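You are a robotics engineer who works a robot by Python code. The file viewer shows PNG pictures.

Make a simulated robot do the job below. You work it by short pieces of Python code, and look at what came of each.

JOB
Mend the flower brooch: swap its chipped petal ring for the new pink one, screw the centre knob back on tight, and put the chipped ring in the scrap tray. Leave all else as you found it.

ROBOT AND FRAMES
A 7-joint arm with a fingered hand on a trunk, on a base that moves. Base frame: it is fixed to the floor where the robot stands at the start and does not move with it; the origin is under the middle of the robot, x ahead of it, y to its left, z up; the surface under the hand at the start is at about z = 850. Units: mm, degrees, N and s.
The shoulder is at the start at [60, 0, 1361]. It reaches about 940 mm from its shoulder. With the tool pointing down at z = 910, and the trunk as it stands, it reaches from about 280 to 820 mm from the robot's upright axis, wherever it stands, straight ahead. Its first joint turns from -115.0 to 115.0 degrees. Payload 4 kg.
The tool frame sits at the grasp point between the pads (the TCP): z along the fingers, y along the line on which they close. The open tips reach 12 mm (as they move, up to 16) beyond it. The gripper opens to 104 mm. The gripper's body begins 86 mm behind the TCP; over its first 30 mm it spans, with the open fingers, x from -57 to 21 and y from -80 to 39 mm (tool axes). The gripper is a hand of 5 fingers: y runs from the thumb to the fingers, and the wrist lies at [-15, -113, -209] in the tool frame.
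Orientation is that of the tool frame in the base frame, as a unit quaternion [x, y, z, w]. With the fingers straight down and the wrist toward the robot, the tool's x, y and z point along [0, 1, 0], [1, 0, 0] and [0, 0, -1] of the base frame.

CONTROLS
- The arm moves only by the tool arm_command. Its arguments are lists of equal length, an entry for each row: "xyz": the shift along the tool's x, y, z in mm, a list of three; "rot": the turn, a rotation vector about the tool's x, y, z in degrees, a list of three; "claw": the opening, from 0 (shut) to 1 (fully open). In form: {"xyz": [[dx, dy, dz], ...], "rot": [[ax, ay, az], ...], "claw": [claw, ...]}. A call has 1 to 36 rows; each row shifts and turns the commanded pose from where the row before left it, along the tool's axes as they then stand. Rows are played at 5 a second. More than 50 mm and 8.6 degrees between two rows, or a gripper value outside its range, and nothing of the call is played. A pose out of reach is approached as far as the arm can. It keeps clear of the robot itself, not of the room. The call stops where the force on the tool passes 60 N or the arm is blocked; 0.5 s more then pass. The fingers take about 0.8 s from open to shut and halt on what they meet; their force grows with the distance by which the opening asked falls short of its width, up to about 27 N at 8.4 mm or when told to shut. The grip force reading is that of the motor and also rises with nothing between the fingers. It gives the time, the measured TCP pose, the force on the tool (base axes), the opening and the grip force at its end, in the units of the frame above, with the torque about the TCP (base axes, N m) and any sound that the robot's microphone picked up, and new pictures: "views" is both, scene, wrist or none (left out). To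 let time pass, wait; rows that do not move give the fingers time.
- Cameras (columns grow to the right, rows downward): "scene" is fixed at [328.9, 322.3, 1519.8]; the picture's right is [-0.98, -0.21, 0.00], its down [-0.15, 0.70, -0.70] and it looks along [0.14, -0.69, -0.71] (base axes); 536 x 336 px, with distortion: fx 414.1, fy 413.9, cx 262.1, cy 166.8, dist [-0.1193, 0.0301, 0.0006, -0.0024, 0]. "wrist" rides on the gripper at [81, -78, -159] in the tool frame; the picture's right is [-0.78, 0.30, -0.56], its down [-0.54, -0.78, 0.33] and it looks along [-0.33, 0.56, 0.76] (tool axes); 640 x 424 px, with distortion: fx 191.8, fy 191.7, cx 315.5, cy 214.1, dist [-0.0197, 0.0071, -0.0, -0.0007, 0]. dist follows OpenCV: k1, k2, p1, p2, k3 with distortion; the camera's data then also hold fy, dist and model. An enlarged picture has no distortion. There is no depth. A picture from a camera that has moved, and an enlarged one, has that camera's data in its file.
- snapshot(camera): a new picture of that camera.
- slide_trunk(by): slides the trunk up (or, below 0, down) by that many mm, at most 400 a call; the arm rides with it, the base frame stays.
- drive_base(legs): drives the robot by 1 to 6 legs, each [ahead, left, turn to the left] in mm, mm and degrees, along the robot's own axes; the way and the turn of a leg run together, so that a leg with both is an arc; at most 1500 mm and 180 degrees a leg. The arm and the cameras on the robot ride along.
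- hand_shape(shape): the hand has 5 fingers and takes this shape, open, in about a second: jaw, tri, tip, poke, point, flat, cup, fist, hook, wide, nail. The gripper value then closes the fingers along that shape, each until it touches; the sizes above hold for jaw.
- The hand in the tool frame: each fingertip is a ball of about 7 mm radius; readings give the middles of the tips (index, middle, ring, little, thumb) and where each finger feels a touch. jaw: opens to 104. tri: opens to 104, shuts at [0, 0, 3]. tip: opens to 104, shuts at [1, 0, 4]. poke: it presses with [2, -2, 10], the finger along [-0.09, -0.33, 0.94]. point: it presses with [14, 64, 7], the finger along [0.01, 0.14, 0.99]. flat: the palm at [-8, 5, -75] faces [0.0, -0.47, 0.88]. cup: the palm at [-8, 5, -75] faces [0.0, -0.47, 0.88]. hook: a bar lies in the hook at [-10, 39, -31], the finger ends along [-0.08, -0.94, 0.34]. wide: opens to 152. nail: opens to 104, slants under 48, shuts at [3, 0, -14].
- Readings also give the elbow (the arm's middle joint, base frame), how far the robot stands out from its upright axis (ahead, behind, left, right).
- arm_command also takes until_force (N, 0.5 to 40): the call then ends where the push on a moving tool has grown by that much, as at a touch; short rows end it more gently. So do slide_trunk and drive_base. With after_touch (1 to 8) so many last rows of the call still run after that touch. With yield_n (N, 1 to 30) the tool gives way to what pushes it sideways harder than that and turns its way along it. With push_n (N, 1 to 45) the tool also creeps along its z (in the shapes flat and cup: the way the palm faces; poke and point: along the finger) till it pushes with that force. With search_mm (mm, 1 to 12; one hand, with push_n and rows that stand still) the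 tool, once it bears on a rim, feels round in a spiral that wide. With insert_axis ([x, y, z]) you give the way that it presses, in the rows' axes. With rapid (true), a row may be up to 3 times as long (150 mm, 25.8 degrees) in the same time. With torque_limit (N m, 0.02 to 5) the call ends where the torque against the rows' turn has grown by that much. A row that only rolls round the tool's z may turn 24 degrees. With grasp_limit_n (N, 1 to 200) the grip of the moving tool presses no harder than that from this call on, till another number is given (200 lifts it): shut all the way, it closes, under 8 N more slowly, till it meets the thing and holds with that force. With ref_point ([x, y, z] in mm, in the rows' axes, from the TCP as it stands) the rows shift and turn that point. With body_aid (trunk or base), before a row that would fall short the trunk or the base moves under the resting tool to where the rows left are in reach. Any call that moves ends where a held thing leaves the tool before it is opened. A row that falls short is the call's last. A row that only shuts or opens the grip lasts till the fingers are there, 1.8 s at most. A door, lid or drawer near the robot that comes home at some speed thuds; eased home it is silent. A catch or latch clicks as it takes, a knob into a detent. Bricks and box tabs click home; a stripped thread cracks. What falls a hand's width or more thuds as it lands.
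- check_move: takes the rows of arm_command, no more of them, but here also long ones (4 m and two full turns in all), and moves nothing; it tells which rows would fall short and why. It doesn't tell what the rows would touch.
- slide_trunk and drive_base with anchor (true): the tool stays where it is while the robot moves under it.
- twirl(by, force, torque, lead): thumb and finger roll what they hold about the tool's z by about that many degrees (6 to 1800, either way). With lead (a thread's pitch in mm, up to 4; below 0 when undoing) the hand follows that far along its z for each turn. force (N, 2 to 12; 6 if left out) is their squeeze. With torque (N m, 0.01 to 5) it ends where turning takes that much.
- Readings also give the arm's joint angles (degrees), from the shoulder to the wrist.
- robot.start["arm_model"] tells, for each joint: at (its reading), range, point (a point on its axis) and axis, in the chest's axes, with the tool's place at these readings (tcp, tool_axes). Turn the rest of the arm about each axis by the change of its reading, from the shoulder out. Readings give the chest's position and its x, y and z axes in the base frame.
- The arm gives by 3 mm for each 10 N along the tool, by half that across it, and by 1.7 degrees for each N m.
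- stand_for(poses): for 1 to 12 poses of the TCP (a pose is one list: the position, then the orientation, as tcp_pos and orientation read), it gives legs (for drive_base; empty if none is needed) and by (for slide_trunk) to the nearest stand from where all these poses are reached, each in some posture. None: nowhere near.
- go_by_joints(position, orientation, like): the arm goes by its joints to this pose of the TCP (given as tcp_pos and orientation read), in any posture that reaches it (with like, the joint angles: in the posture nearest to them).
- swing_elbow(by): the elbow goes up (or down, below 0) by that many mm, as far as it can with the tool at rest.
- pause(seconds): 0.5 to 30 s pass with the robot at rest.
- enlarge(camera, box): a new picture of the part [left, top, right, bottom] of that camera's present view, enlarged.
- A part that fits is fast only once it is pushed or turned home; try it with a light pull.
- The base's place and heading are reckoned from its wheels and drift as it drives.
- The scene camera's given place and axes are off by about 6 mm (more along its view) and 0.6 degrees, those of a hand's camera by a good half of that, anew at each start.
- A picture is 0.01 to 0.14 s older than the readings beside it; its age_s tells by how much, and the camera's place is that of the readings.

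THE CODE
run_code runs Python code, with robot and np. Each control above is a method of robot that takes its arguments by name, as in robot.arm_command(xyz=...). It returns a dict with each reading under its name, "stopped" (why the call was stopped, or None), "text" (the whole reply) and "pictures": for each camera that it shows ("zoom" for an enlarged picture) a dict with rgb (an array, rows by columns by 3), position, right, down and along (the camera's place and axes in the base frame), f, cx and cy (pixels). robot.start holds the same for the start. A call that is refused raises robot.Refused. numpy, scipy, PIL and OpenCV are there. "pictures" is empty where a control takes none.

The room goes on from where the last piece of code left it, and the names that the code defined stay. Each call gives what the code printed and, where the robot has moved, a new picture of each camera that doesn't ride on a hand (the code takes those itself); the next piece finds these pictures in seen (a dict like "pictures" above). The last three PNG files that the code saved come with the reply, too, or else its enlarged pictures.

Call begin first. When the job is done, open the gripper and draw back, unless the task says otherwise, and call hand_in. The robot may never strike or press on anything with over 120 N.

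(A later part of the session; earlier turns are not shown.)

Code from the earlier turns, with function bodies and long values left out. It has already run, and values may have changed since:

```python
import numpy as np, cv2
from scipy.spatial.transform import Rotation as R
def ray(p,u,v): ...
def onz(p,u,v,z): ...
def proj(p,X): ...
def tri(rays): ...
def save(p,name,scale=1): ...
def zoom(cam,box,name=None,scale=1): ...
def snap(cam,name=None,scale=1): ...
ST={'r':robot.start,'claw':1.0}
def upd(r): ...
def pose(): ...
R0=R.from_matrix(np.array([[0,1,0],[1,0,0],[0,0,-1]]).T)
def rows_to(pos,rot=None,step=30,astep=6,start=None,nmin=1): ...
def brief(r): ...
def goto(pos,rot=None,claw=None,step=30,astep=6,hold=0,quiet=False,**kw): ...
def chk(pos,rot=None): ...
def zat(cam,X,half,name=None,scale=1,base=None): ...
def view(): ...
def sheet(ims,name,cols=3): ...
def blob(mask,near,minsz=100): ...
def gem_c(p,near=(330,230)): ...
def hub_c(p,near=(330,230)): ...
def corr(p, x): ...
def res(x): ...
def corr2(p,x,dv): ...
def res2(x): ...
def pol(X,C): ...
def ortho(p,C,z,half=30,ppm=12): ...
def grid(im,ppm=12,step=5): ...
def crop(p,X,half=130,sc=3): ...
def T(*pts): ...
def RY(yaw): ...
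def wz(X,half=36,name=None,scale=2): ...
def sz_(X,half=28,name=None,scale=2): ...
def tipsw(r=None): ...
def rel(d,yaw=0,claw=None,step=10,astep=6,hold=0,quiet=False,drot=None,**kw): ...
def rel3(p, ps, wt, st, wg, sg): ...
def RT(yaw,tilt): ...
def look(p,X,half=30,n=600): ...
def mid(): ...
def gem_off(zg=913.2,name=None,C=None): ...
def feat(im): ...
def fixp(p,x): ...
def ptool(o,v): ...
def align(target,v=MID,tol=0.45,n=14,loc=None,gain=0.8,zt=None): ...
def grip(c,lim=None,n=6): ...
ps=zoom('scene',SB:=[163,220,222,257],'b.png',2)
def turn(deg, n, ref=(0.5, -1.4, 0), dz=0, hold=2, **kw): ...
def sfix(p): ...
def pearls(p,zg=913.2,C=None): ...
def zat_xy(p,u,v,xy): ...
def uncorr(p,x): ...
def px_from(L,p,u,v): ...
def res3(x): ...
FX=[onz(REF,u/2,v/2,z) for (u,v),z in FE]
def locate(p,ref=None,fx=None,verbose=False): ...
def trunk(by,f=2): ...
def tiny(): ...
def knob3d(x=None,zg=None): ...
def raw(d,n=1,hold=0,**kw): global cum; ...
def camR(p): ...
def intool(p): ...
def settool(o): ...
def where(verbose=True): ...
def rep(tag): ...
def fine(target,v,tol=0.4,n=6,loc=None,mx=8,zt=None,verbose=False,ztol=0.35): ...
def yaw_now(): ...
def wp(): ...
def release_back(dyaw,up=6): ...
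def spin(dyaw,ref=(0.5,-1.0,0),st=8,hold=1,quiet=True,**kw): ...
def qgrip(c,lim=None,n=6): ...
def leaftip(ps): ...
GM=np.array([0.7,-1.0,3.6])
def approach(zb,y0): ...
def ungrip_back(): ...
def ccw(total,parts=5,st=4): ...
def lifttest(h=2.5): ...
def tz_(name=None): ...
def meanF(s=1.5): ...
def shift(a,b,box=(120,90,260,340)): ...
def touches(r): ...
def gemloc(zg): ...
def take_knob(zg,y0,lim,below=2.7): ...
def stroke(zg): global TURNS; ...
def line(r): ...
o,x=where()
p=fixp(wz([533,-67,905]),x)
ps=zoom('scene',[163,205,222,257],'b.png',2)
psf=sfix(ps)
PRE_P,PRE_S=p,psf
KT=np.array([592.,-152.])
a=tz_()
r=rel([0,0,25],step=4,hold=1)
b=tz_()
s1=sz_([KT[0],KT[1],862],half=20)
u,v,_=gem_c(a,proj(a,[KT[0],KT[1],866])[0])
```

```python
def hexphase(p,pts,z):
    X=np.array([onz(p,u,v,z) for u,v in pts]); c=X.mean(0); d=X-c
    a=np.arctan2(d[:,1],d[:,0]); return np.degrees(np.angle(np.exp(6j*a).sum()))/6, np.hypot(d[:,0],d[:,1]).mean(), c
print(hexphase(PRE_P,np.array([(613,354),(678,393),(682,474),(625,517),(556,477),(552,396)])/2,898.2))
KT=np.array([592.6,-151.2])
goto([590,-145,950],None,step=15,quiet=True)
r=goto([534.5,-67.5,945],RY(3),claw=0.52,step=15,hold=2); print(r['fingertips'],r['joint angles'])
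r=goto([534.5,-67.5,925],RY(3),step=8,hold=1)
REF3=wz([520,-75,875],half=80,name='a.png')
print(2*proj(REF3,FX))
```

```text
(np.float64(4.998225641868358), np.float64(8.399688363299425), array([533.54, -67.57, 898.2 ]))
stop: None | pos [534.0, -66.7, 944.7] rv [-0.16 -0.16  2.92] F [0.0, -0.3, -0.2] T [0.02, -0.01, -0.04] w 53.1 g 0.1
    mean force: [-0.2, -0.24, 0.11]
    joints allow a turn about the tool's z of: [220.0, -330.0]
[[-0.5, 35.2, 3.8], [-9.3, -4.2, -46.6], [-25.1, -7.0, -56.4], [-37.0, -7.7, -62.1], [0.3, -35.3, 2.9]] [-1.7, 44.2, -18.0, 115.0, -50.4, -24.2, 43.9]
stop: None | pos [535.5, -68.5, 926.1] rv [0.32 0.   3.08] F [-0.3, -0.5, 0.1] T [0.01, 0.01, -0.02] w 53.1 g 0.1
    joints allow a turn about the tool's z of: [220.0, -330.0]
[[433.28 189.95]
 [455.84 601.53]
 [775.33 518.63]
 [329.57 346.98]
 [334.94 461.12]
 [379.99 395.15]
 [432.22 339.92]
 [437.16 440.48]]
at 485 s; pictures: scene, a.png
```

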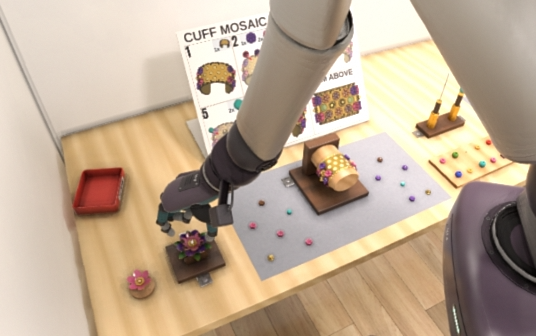

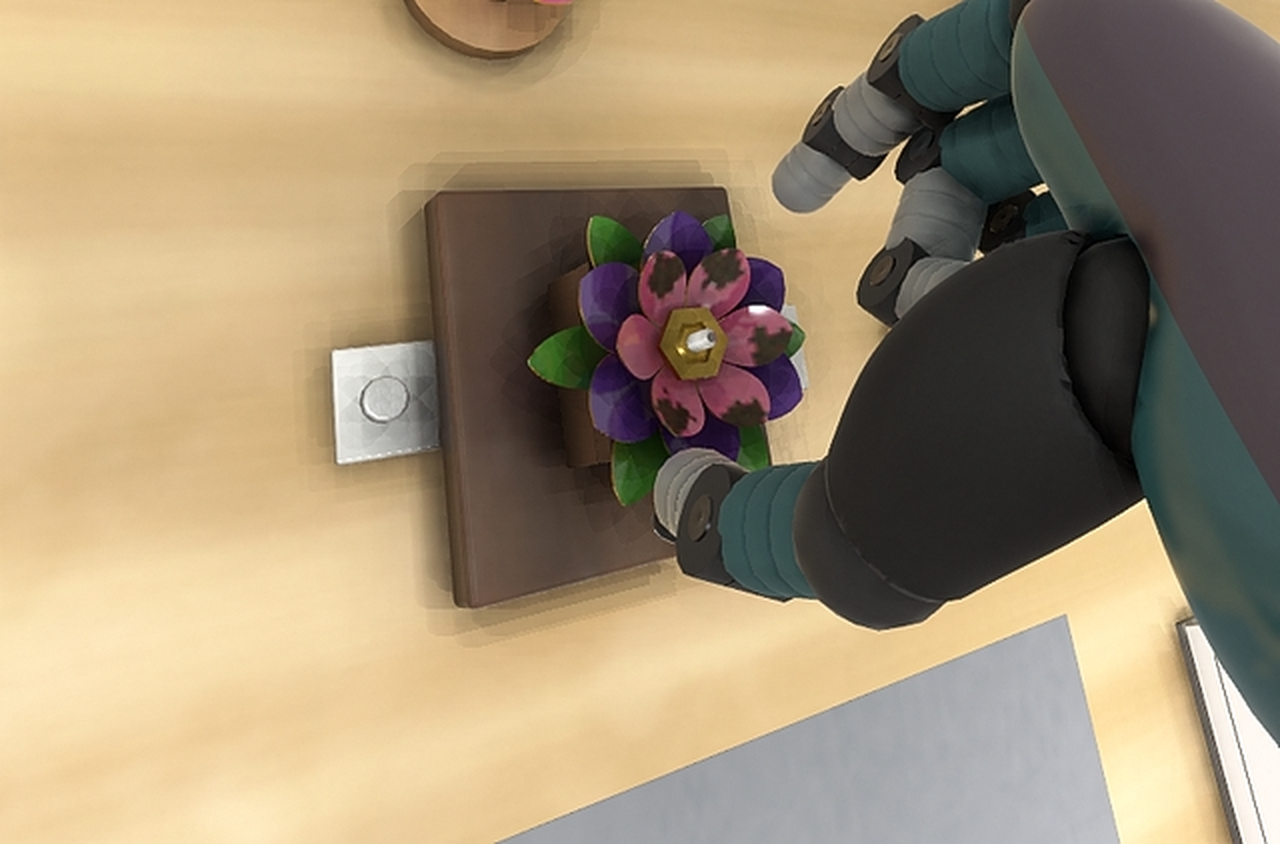

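```python
FE3=[((434,194),857),((723,188),860),((463,605),855),((332,350),852),((336,464),852),((385,398),854),((432,342),853),((440,450),853),((1066,615),850.5)]
FX3=[onz(REF3,u/2,v/2,z) for (u,v),z in FE3]
LOG3=[]
def where3(verbose=True):
    p=wz([520,-75,875],half=80); z0=settool(dict(p))['tcp']; o,x=locate(p,REF3,FX3,verbose=verbose); o=settool(o); LOG3.append(o['tcp']-0.5*(p['tcp']+z0))
    if verbose: print('tcp true',o['tcp'],'read',p['tcp'],'rv',(R.from_quat(o['q'])*R0.inv()).as_rotvec(degrees=True))
    return o,x
for d in ([0,0,4],[0,0,-4],[0,0,-3],[0,0,3],[0,0,-2]):
    rel(d,hold=1,quiet=True); o,x=where3(False)
print(np.mean(LOG3,0),np.std(LOG3,0))
dz=-np.mean(LOG3,0)[2]-0.1
REF3['position']=REF3['position']+[0,0,dz]; FX3=[onz(REF3,u/2,v/2,z) for (u,v),z in FE3]
o,x=where3()
p=fixp(wz([533,-67,900]),x); ps=sfix(zoom('scene',SB))
sheet([grid(ortho(p,[533.3,-67.5],898.2,25)),grid(ortho(ps,[533.3,-67.5],898.2,25))],'a.png',2)
```

```text
[-1.58 -0.57  0.16] [0.24 0.13 0.61]
9 feat, corr [-1.78 -0.33  0.72 -0.06  0.   -0.01] rms 0.02
tcp true [534.39 -68.4  921.59] read [535.5 -67.3 921.7] rv [ 0.22 -0.02  3.14]
at 488 s; pictures: scene, a.png
```

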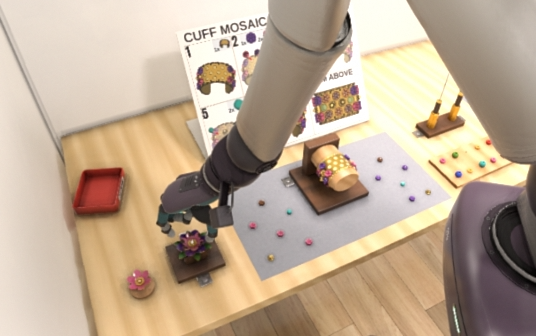

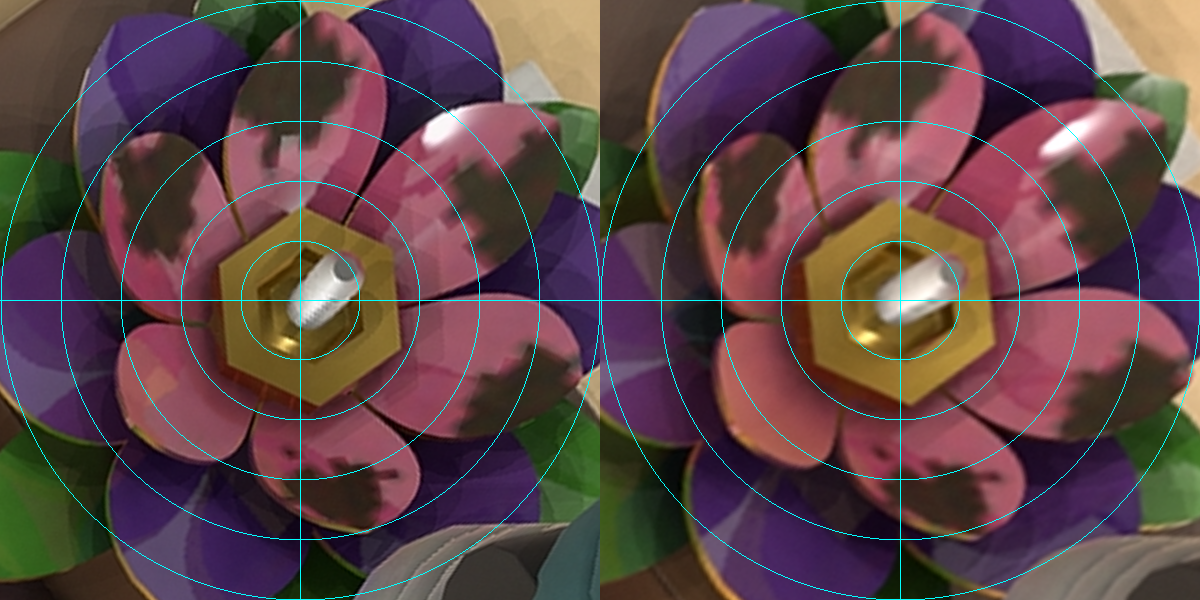

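```python
REF3['position']=REF3['position']+[0.67,0.83,0]; FX3=[onz(REF3,u/2,v/2,z) for (u,v),z in FE3]
H=np.array([533.3,-67.5]); RMID=np.array([0.2,-0.2,3.5])
o,x=fine(H,RMID,loc=where3)
r=rel([0,0,906-ptool(o,RMID)[2]],step=1.5,until_force=2,quiet=True); line(r)
o,x=fine(H,RMID,loc=where3,zt=904.0)
line(ST['r'])
a=tz_(); s1=zoom('scene',SB)
r=qgrip(0.0,2.5,n=8); print(r['fingertips'])
b=tz_(); s2_=zoom('scene',SB)
sheet([a['rgb'],b['rgb'],s1['rgb'],s2_['rgb']],'a.png',2)
```

```text
fine: 1 err [-0.09 -0.25  0.  ] at [533.39 -67.25 917.84]
  yaw 3 [534.1, -67.5, 910.7] F [0.5, -0.3, -0.5] Tz 0.0 w 53.1 g 0.0   
fine: 6 err [-0.11 -0.47 -0.22] at [533.41 -67.03 904.22]
  yaw 3 [534.1, -67.5, 908.0] F [0.0, 0.3, 0.4] Tz 0.0 w 53.1 g 0.1   
  yaw 3 [534.2, -67.5, 908.1] F [1.5, -0.5, 0.6] Tz 0.06 w 31.5 g 2.0  [[-2.7, 22.1, 8.9], [-2.4, -19.5, 4.4]] 
[[0.6, 21.1, 3.5], [-8.1, -3.4, -51.8], [-24.6, -7.1, -59.3], [-36.5, -8.0, -66.5], [0.1, -25.8, 3.1]]
at 496 s; pictures: scene, a.png
```

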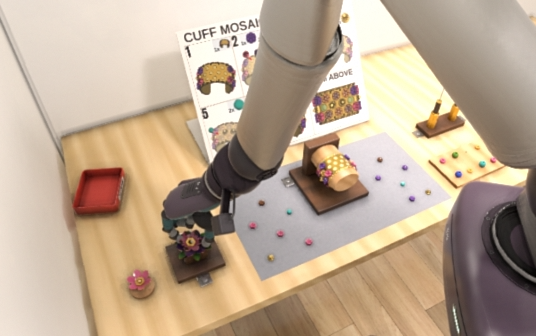

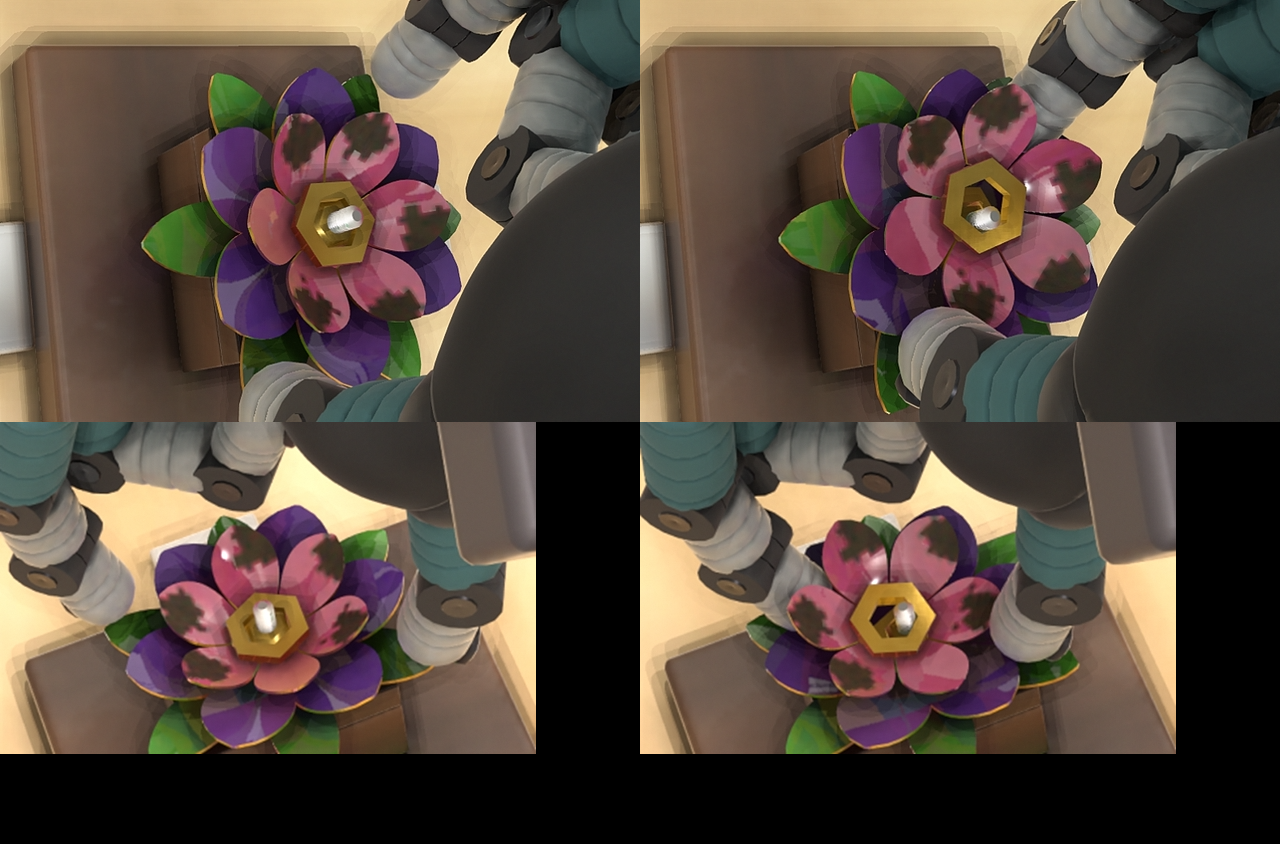

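```python
save(b,'b.png',2)
for c in (0.3,0.34,0.38,0.42,0.46,0.5): r=qgrip(c,n=2)
b=tz_(); s2_=zoom('scene',SB)
sheet([b['rgb'],s2_['rgb']],'a.png',2)
```

```text
yaw 3 [533.8, -67.6, 908.0] F [-0.5, -0.7, 0.7] Tz 0.0 w 30.6 g 0.0  [[-1.1, 23.0, 7.9], [-1.8, -18.5, 3.9]] 
  yaw 3 [534.1, -67.5, 908.0] F [-0.2, 0.5, -0.7] Tz -0.02 w 34.6 g 0.0   
  yaw 3 [534.1, -67.5, 908.0] F [-1.0, -1.2, -0.7] Tz 0.03 w 38.0 g 0.0   
  yaw 3 [534.1, -67.5, 908.0] F [-0.6, 0.6, 0.1] Tz 0.0 w 41.7 g 0.1   
  yaw 3 [534.1, -67.5, 908.0] F [0.2, -0.7, 0.5] Tz 0.01 w 46.1 g 0.1   
  yaw 3 [534.1, -67.5, 908.0] F [0.3, -0.1, -0.4] Tz -0.01 w 51.0 g 0.1
at 502 s; pictures: scene, b.png, a.png
```

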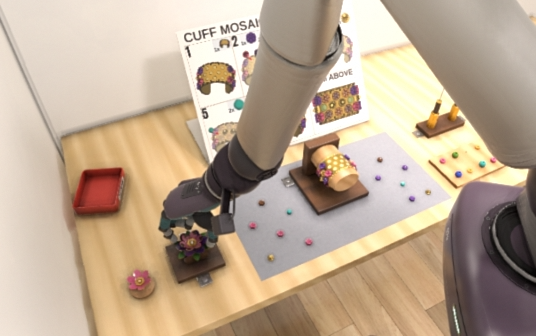

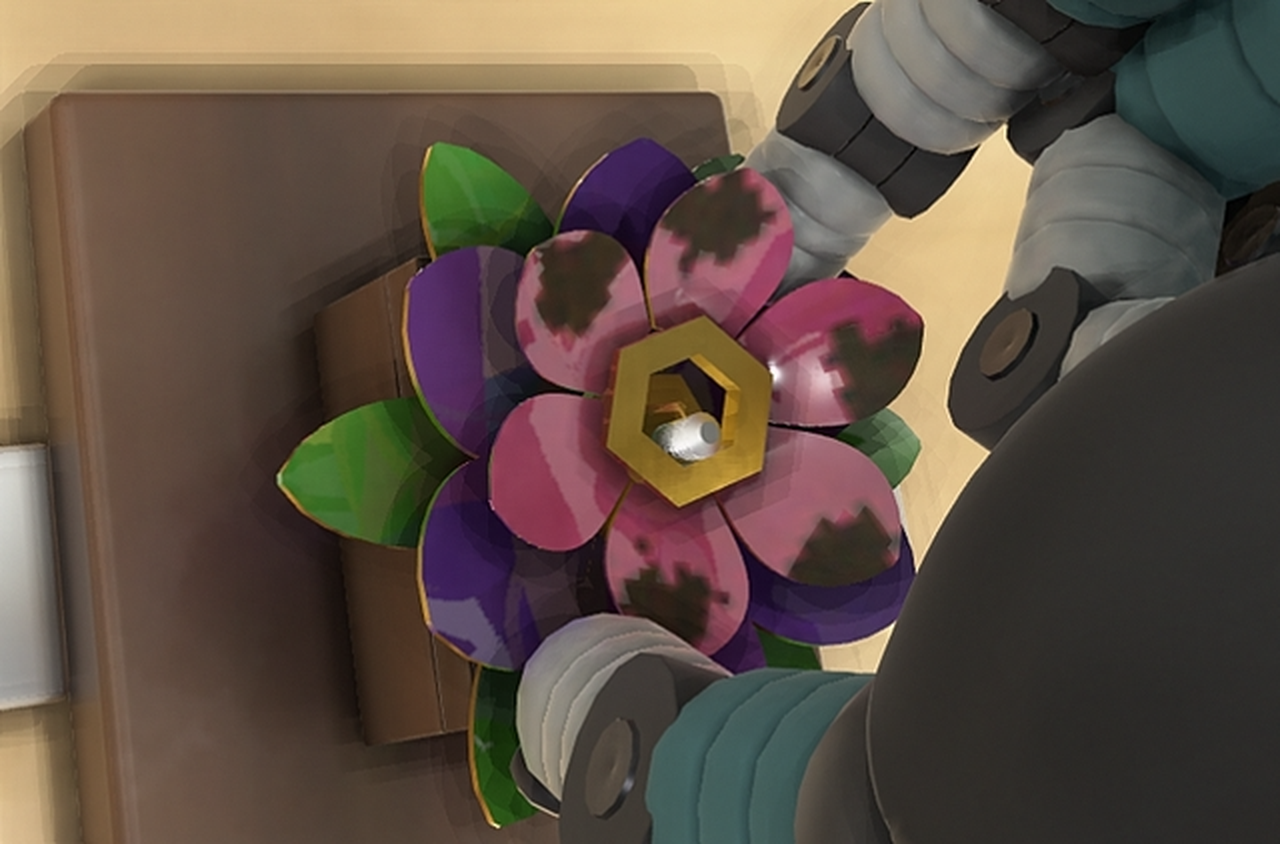

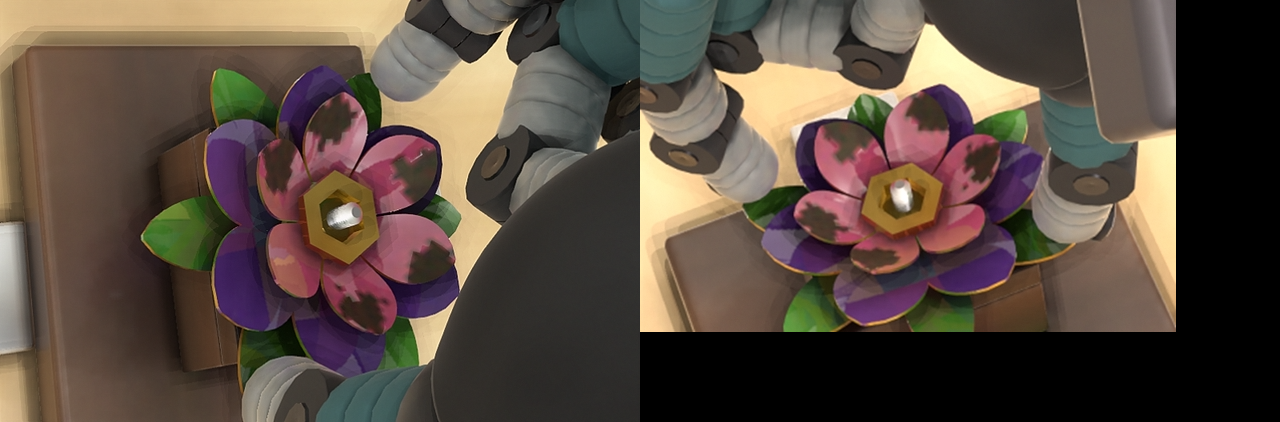

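```python
o,x=where3()
p=fixp(wz([533,-67,900]),x); ps=sfix(zoom('scene',SB))
sheet([grid(ortho(p,[533.3,-67.5],900.5,36,10),10),grid(ortho(ps,[533.3,-67.5],900.5,36,10),10)],'a.png',2)
```

```text
9 feat, corr [-0.86  0.55 -0.66 -0.1   0.02 -0.03] rms 0.06
tcp true [533.62 -67.23 907.66] read [534.1 -67.5 908. ] rv [ 0.2  -0.07  3.14]
at 502 s; pictures: a.png
```

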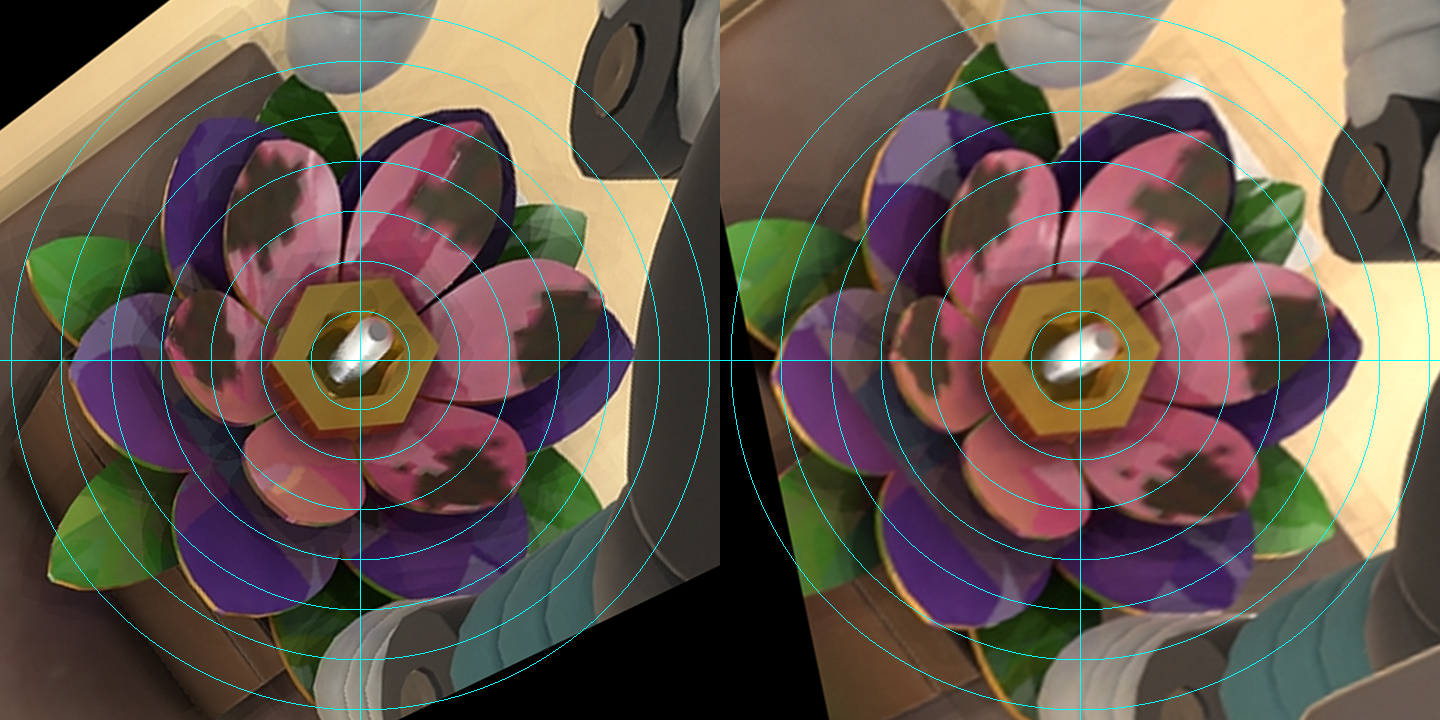

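```python
H=np.array([533.7,-67.1]); RMID=np.array([0.3,-0.4,3.5])
o,x=fine(H,RMID,loc=where3,zt=904.4,n=3)
ims=[]
for c in (0.42,0.36,0.325,0.29):
    r=qgrip(c,2.5,n=3); print('     ',r['fingertips'][0],r['fingertips'][4]); ims.append(tz_()['rgb'])
    if all(t is not None for t in touches(r)): break
sheet(ims[-2:]+[zoom('scene',SB)['rgb']],'a.png',2)
```

```text
fine: 3 err [ 0.31  0.19 -0.06] at [533.39 -67.29 904.46]
  yaw 3 [533.4, -67.5, 908.7] F [-0.7, 1.4, 0.2] Tz -0.03 w 43.4 g 0.1   
      [0.2, 28.2, 4.2] [-0.3, -30.2, 4.1]
  yaw 3 [533.4, -67.5, 908.7] F [0.7, 0.2, 0.1] Tz -0.01 w 36.8 g 0.0   
      [-0.3, 26.6, 4.3] [0.5, -26.8, 2.1]
  yaw 3 [533.4, -67.5, 908.7] F [-1.1, -1.1, -0.2] Tz 0.02 w 34.9 g 0.1   
      [-0.3, 24.8, 3.8] [0.4, -24.9, 3.4]
  yaw 3 [533.5, -67.2, 908.7] F [-0.8, 1.6, 0.8] Tz 0.01 w 30.7 g 2.7  [[-4.9, 22.0, 11.2], [-4.1, -24.1, 9.8]] 
      [0.2, 21.9, 4.0] [-0.4, -22.0, 2.6]
at 507 s; pictures: scene, a.png
```

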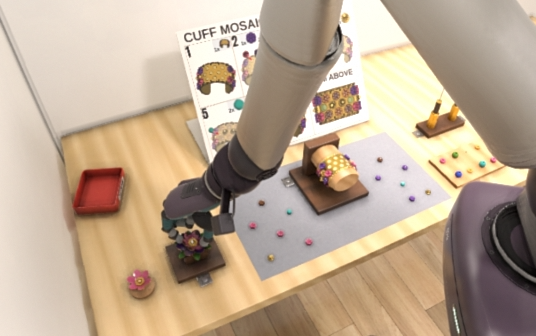

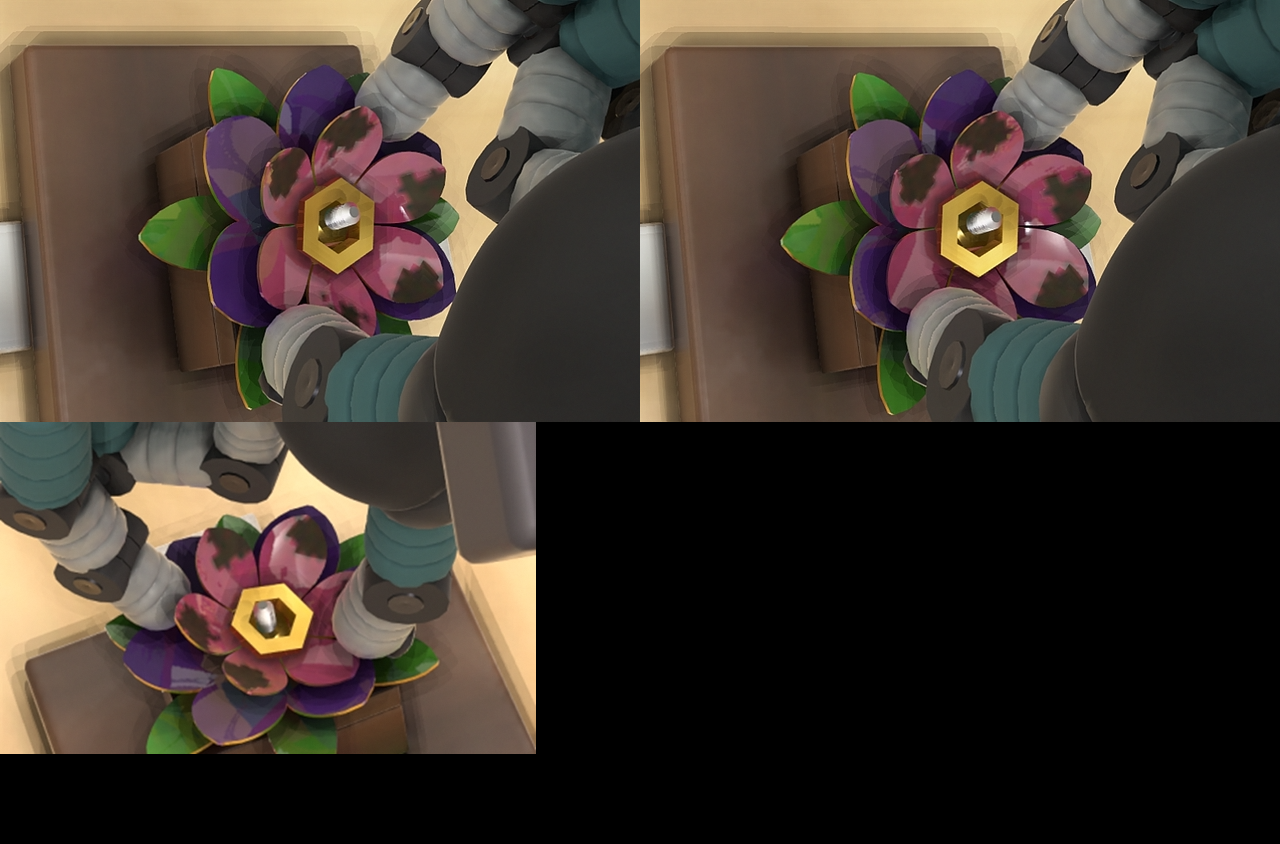

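```python
for c in (0.33,0.38,0.46): r=qgrip(c,n=2)
rel([0,0,45],step=5,quiet=True)
ps=zoom('scene',SB)
goto([534,-67,965],RY(36),quiet=True)
r=upd(robot.hand_shape(shape='nail')); ST['claw']=1.0
for c in (0.7,0.55,0.46,0.42,0.38,0.34,0.3,0.2,0.1):
    r=qgrip(c,n=3); print('     ',c,r['fingertips'][0],r['fingertips'][4])
r=qgrip(0.42,n=4)
a=wz(mid()+[0,0,12]); s1=sz_(mid()+[0,0,14],half=22)
sheet([a['rgb'],s1['rgb'],ps['rgb']],'a.png',2); save(s1,'b.png',2)
```

```text
yaw 3 [533.3, -67.6, 908.7] F [0.1, 0.0, -0.3] Tz -0.02 w 34.6 g 0.0   
  yaw 3 [533.4, -67.5, 908.7] F [1.5, -0.4, -0.2] Tz 0.02 w 39.4 g 0.1   
  yaw 3 [533.4, -67.5, 908.7] F [-0.3, -0.1, 0.0] Tz 0.01 w 46.4 g 0.2   
  yaw 36 [534.1, -67.1, 965.7] F [0.0, -0.2, -0.8] Tz -0.03 w 72.6 g 0.1   
      0.7 [0.8, 43.2, 4.1] [-0.3, -44.1, 3.2]
  yaw 36 [534.1, -67.0, 965.7] F [0.0, -0.4, -0.5] Tz 0.02 w 57.5 g 0.1   
      0.55 [0.6, 35.3, -6.8] [-0.1, -36.2, -8.5]
  yaw 36 [534.1, -67.1, 965.7] F [0.4, 0.0, 0.8] Tz 0.0 w 52.4 g 2.3   
      0.46 [0.8, 29.7, -11.1] [0.5, -32.1, -11.4]
  yaw 36 [534.1, -67.1, 965.7] F [-0.2, 0.8, 0.7] Tz -0.01 w 50.4 g 2.6   
      0.42 [1.1, 29.9, -11.4] [0.2, -30.3, -13.1]
  yaw 36 [534.1, -67.1, 965.7] F [-0.3, 0.1, -0.1] Tz 0.0 w 39.9 g 0.0   
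      0.38 [0.8, 27.0, -14.2] [1.4, -27.1, -15.1]
  yaw 36 [534.1, -67.1, 965.7] F [0.5, 0.1, 0.2] Tz 0.02 w 35.7 g 0.0   
      0.34 [1.6, 25.3, -14.4] [1.6, -26.3, -14.8]
  yaw 36 [534.1, -67.1, 965.7] F [0.7, 0.4, -0.3] Tz 0.02 w 31.2 g 0.0   
      0.3 [1.9, 23.3, -14.6] [1.9, -22.6, -15.7]
  yaw 36 [534.1, -67.1, 965.7] F [-0.1, -0.4, -0.3] Tz 0.0 w 21.6 g 0.0   
      0.2 [2.8, 17.3, -13.3] [1.5, -19.5, -14.7]
  yaw 36 [534.1, -67.1, 965.7] F [-0.7, -0.4, 0.0] Tz 0.01 w 11.3 g 0.1   
      0.1 [3.1, 12.8, -14.3] [2.1, -13.2, -15.4]
  yaw 36 [534.1, -67.1, 965.7] F [-0.1, -0.4, 1.0] Tz -0.01 w 43.3 g 0.1
at 536 s; pictures: scene, a.png, b.png
```

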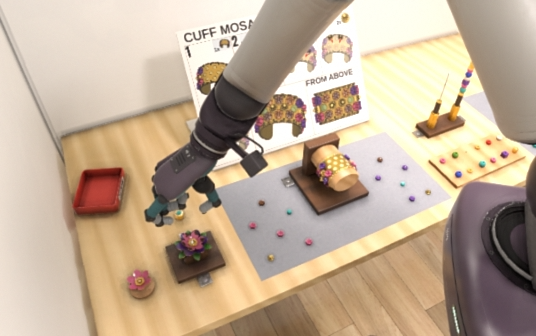

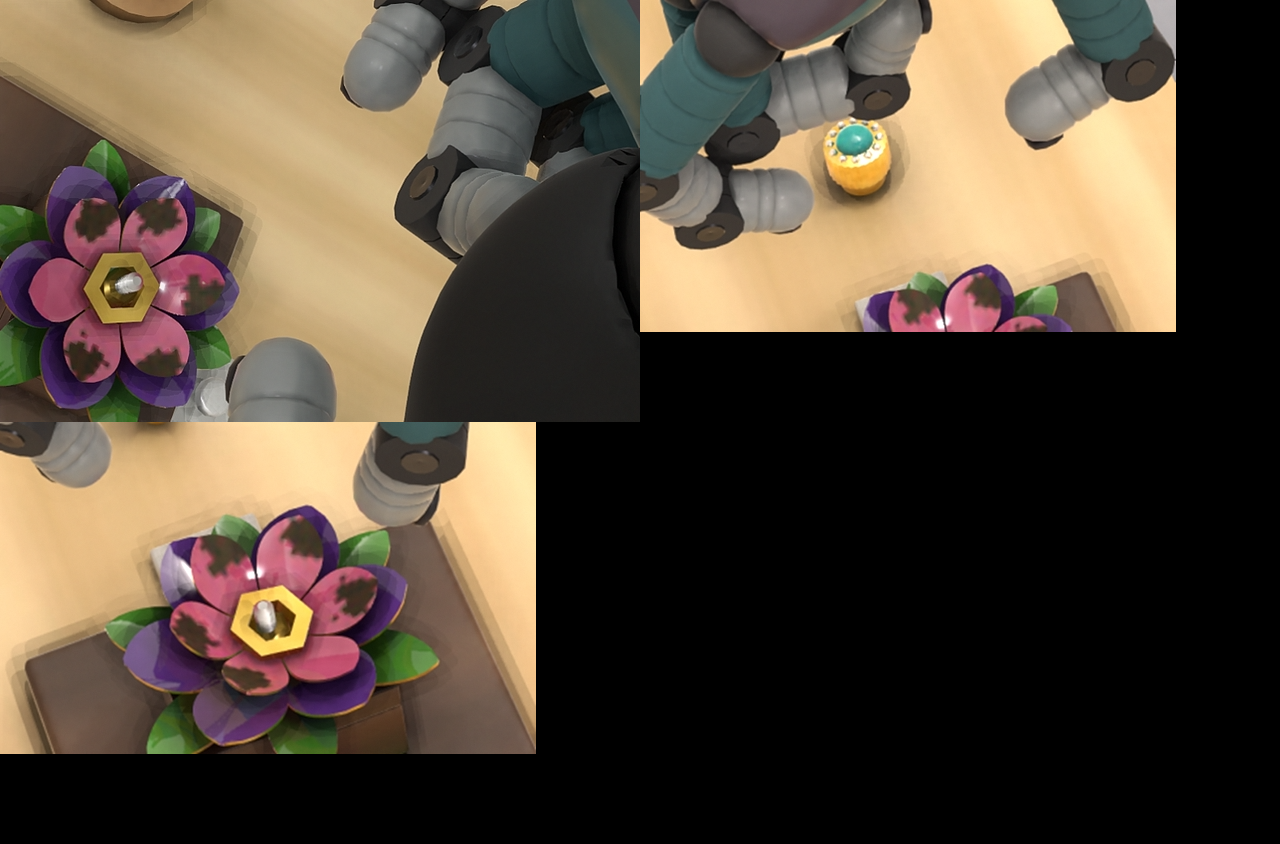

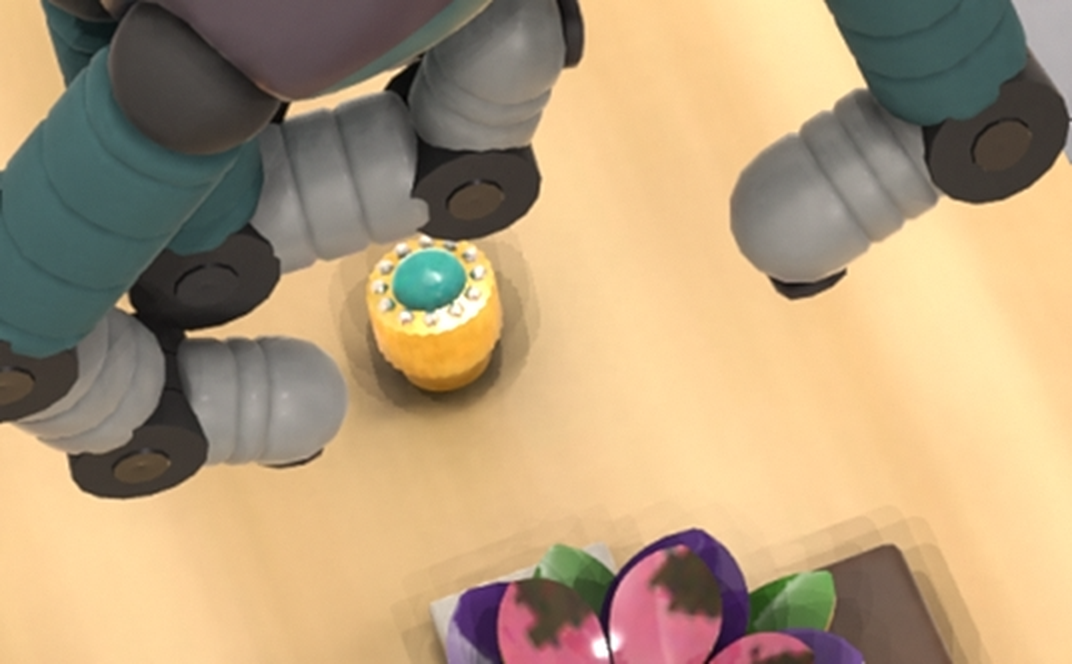

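```python
r=qgrip(0.45,n=4); print(r['fingertips'])
r=goto([534.5,-67,922],RY(36),step=8,hold=1,quiet=True); line(r)
o,x=where()
p=fixp(wz([533,-67,902]),x); ps=sfix(zoom('scene',SB))
OA,OB=ortho(p,[533.3,-67.5],905,30,12),ortho(ps,[533.3,-67.5],905,30,12)
sheet([OA,OB],'a.png',2)
def tri_o(pa,pb,ua,ub,z=905,C=(533.3,-67.5),n=720,ppm=12):
    f=lambda u:np.array([C[0]-(u[1]-n/2+.5)/ppm,C[1]-(u[0]-n/2+.5)/ppm,z])
    A,B=f(ua),f(ub); ra=(pa['position'],(A-pa['position'])/np.linalg.norm(A-pa['position'])); rb=(pb['position'],(B-pb['position'])/np.linalg.norm(B-pb['position']))
    return tri([ra,rb])
```

```text
yaw 36 [534.1, -67.1, 965.7] F [-0.1, -0.4, -0.3] Tz 0.01 w 46.0 g 0.1   
[[1.1, 29.8, -14.2], [-9.1, -3.6, -47.1], [-25.1, -7.0, -55.7], [-36.5, -7.9, -61.3], [1.1, -31.2, -14.0]]
  yaw 37 [534.8, -67.9, 921.4] F [-0.7, -0.2, -0.3] Tz 0.03 w 46.0 g 0.1   
7 feat, corr [-1.01  0.29  0.13 -0.02  0.01  0.08] rms 0.03
tcp true [533.28 -67.61 921.57] read [534.8 -67.9 921.4] rv [-0.17  0.2  36.47]
at 539 s; pictures: scene, a.png
```

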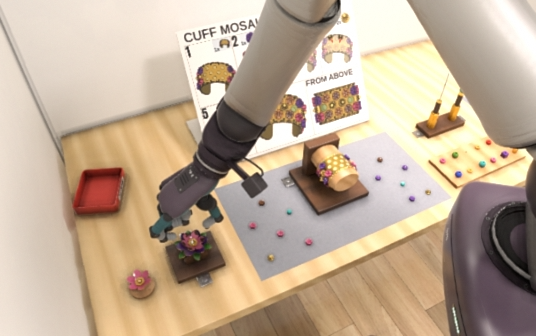

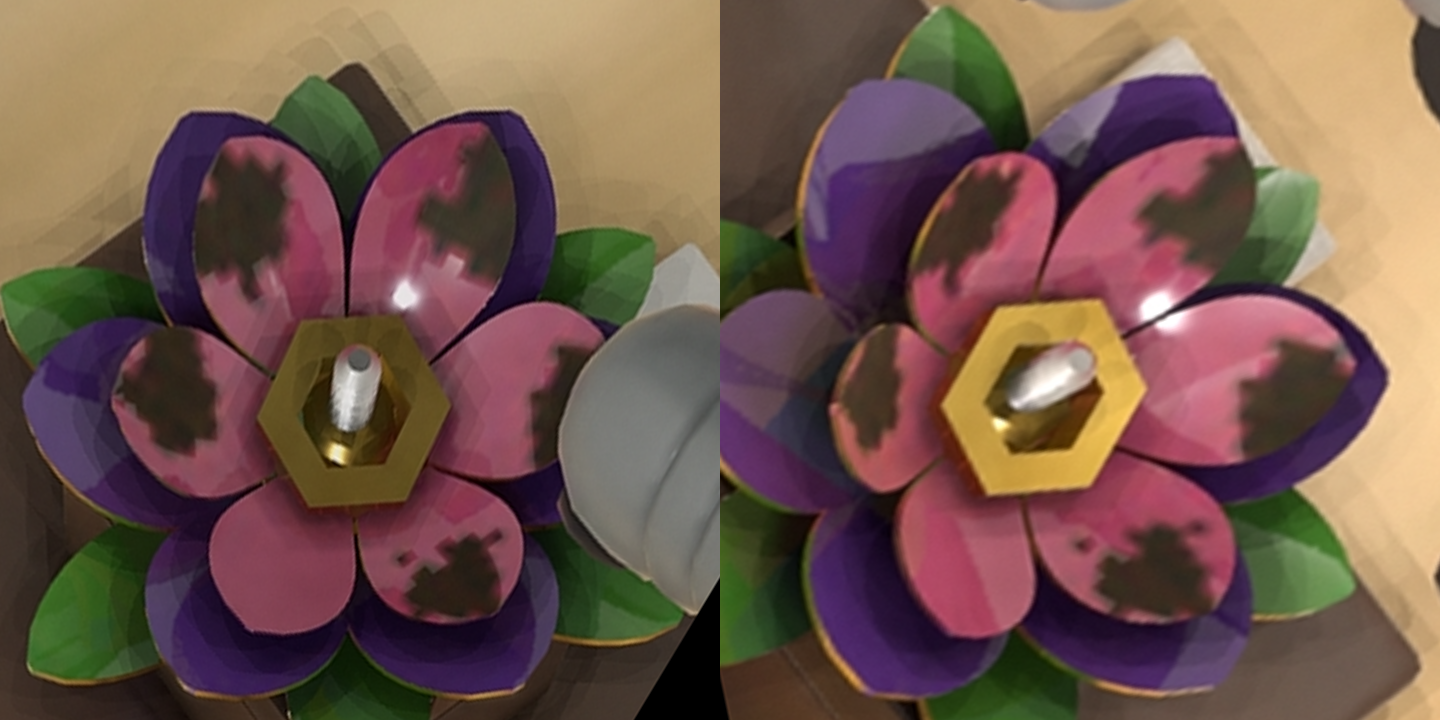

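```python
for n,ua,ub in [('33',(228,139),(975,158)),('-27',(487,124),(1240,139)),('93',(112,400),(832,403)),('153',(248,631),(951,636)),('213',(489,615),(1215,617)),('hub',(353,411),(1044,396)),('stud',(358,360),(1080,360)),
                ('pur36',(190,113),(868,82)),('pur-24',(512,112),(1215,78)),('pur216',(520,688),(1212,688))]:
    X,e=tri_o(p,ps,ua,(ub[0]-720,ub[1])); print(n,X,pol(X,np.array([533.3,-67.5,0])),np.round(e,2))
```

```text
33 [548.62 -56.31 909.11] [ 18.97  36.15 909.11] [0.04 0.04]
-27 [549.61 -77.45 909.89] [ 19.11 -31.39 909.89] [0.3 0.3]
93 [529.71 -46.84 905.17] [ 20.97  99.85 905.17] [0.1 0.1]
153 [511.23 -58.2  903.06] [ 23.95 157.14 903.06] [0.39 0.39]
213 [511.51 -78.12 906.02] [  24.24 -154.01  906.02] [0.02 0.02]
hub [531.85 -67.47 900.29] [  1.45 178.93 900.29] [0.01 0.01]
stud [533.14 -67.36 905.24] [  0.21 139.08 905.24] [0.04 0.04]
pur36 [558.77 -53.64 898.56] [ 28.99  28.56 898.56] [0.1 0.1]
pur-24 [558.14 -81.45 900.13] [ 28.49 -29.31 900.13] [0.54 0.54]
pur216 [507.56 -81.53 900.72] [  29.31 -151.41  900.72] [0.38 0.38]
at 539 s; pictures: none, as the robot has not moved
```

```python
NM=np.array([1.4,-0.4,-14.5])
def setrot(q,ref,hold=1):
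    p0,q0=pose(); o,_=where(False); q0=R.from_quat(o['q']); rv=(q0.inv()*q).as_rotvec(degrees=True); n=int(np.ceil(np.linalg.norm(rv)/4))
    return upd(robot.arm_command(xyz=[[0,0,0]]*(n+hold),rot=[(rv/n).tolist()]*n+[[0,0,0]]*hold,claw=[ST['claw']]*(n+hold),ref_point=list(ref)))
qgrip(0.41,n=3)
r=setrot(RY(32)*R.from_euler('x',-5,degrees=True),NM); brief(r)
H=np.array([530.8,-67.4])
o,x=fine(H,NM,n=4)
r=rel([0,0,916-ptool(o,NM)[2]],step=3,until_force=2,quiet=True); line(r)
o,x=fine(H,NM,n=3)
r=rel([0,0,911.7-ptool(o,NM)[2]],step=1,until_force=1.5,quiet=True); line(r)
o,x=where(); print(ptool(o,NM),ptool(o,[1.2,28.5,-14.3]),ptool(o,[1.2,-29,-14.7]))
a=wz([533,-67,905]); s1=zoom('scene',SB); sheet([a['rgb'],s1['rgb']],'a.png',2)
```

```text
yaw 36 [534.6, -67.9, 921.3] F [0.3, -0.4, -0.6] Tz 0.01 w 42.4 g 0.0   
stop: None | pos [535.8, -66.2, 921.2] rv [ 1.81 -4.93 31.61] F [-0.1, 0.3, 0.4] T [-0.01, -0.01, 0.03] w 42.4 g 0.0
    joints allow a turn about the tool's z of: [250.0, -300.0]
fine: 2 err [ 0.01 -0.22  0.  ] at [530.79 -67.18 935.88]
  yaw 32 [533.3, -67.8, 901.2] F [-0.3, -0.5, 0.3] Tz -0.02 w 42.4 g 0.0   
fine: 0 err [0.12 0.08 0.  ] at [530.68 -67.48 916.42]
  yaw 32 [533.7, -68.9, 898.2] F [0.2, 0.4, -0.1] Tz 0.02 w 42.4 g 0.0   
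7 feat, corr [-2.06  0.28  1.35 -0.02  0.03  0.04] rms 0.13
tcp true [532.88 -67.88 897.42] read [533.7 -68.9 898.2] rv [ 1.79 -5.04 31.84]
[530.71 -67.67 911.83] [555.28 -52.65 914.29] [506.61 -82.88 909.4 ]
at 545 s; pictures: scene, a.png
```

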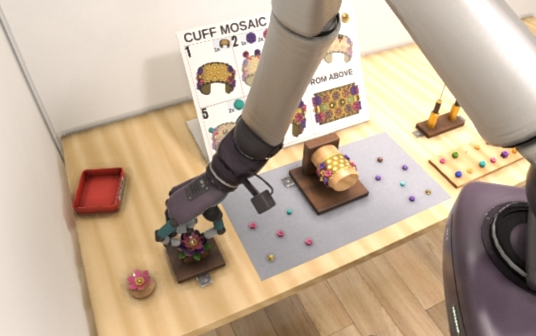

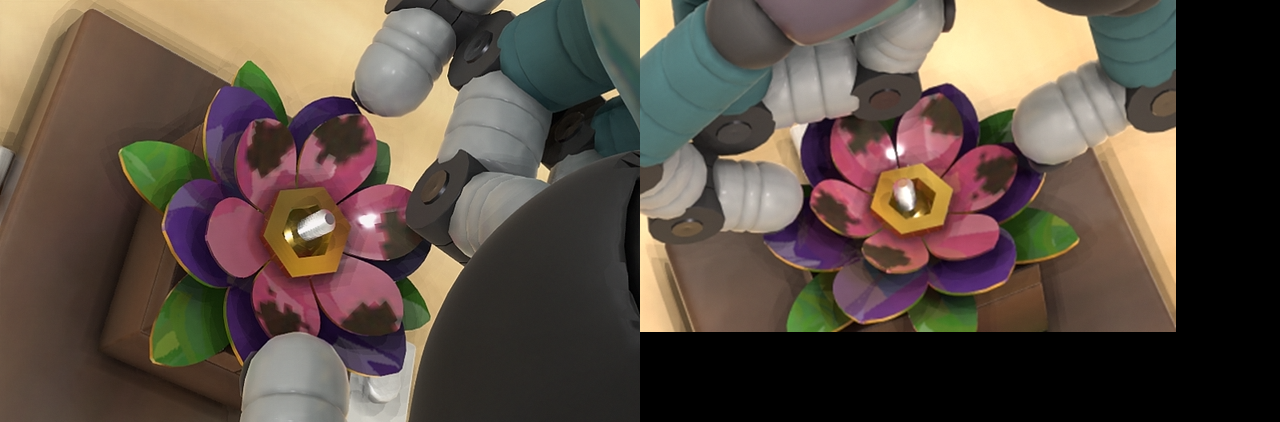

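```python
ims=[]
for c in (0.375,0.34,0.305,0.27):
    r=qgrip(c,2.5,n=3); print('     ',r['fingertips'][0],r['fingertips'][4]); ims+=[wz([533,-67,905])['rgb'],zoom('scene',SB)['rgb']]
    if all(t is not None for t in touches(r)): break
sheet(ims[-4:],'a.png',2)
```

```text
yaw 32 [533.6, -68.9, 898.2] F [0.3, -0.7, -0.5] Tz 0.01 w 39.2 g 0.0   
      [1.2, 26.7, -13.8] [2.4, -26.5, -14.5]
  yaw 32 [533.6, -68.9, 898.2] F [0.1, -0.7, -0.7] Tz -0.01 w 35.8 g 0.0   
      [1.7, 25.5, -14.5] [2.0, -25.6, -14.5]
  yaw 32 [533.6, -69.0, 898.2] F [0.3, 1.3, -0.6] Tz -0.02 w 32.3 g 0.0  [[4.4, 16.9, -12.8], None] 
      [2.7, 23.2, -13.3] [1.9, -24.3, -15.3]
  yaw 32 [533.6, -68.9, 898.2] F [0.0, -0.1, -0.3] Tz -0.04 w 27.4 g 0.1  [[3.3, 15.7, -13.6], None] 
      [2.6, 20.2, -13.9] [1.1, -21.4, -14.9]
at 549 s; pictures: scene, a.png
```

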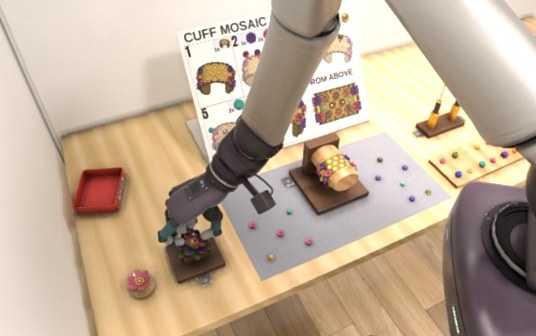

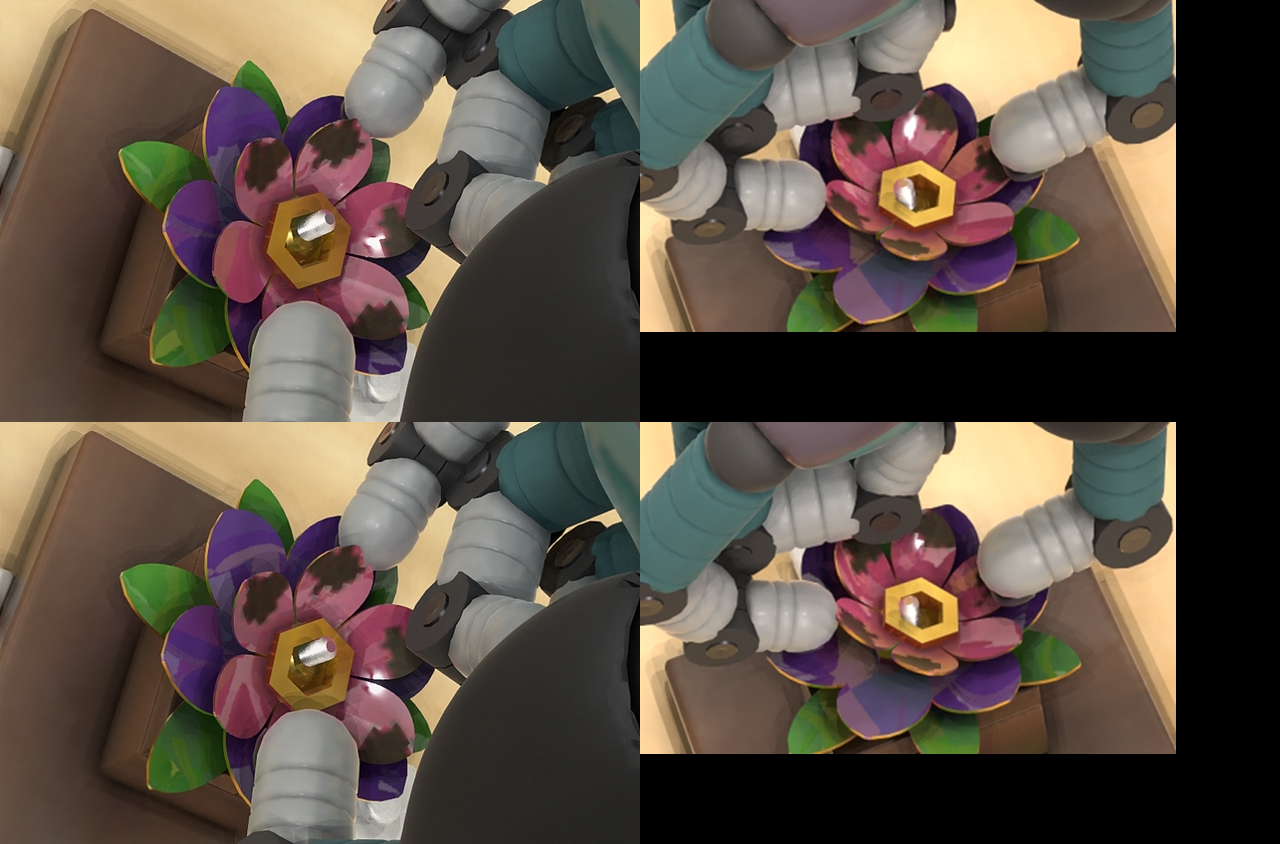

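```python
for c in (0.31,0.36,0.42): r=qgrip(c,n=2)
rel([0,0,22],step=4,quiet=True)
r=setrot(RY(36),NM)
o,x=where()
p=fixp(wz([533,-67,902]),x); ps=sfix(zoom('scene',SB))
OA,OB=ortho(p,[533.3,-67.5],905,30,12),ortho(ps,[533.3,-67.5],905,30,12)
sheet([OA,OB],'a.png',2)
```

```text
yaw 32 [533.5, -69.0, 898.1] F [-0.7, 0.4, 0.2] Tz -0.02 w 31.2 g 0.0   
  yaw 32 [533.6, -68.9, 898.2] F [-1.0, -0.1, 0.6] Tz 0.02 w 35.9 g 0.1   
  yaw 32 [533.6, -68.9, 898.2] F [-0.3, -0.2, 0.0] Tz 0.0 w 41.9 g 0.0   
7 feat, corr [ 0.25  1.03  1.   -0.    0.    0.02] rms 0.04
tcp true [530.76 -67.99 919.64] read [531.4 -67.9 919.3] rv [-0.29 -0.04 35.9 ]
at 554 s; pictures: scene, a.png
```

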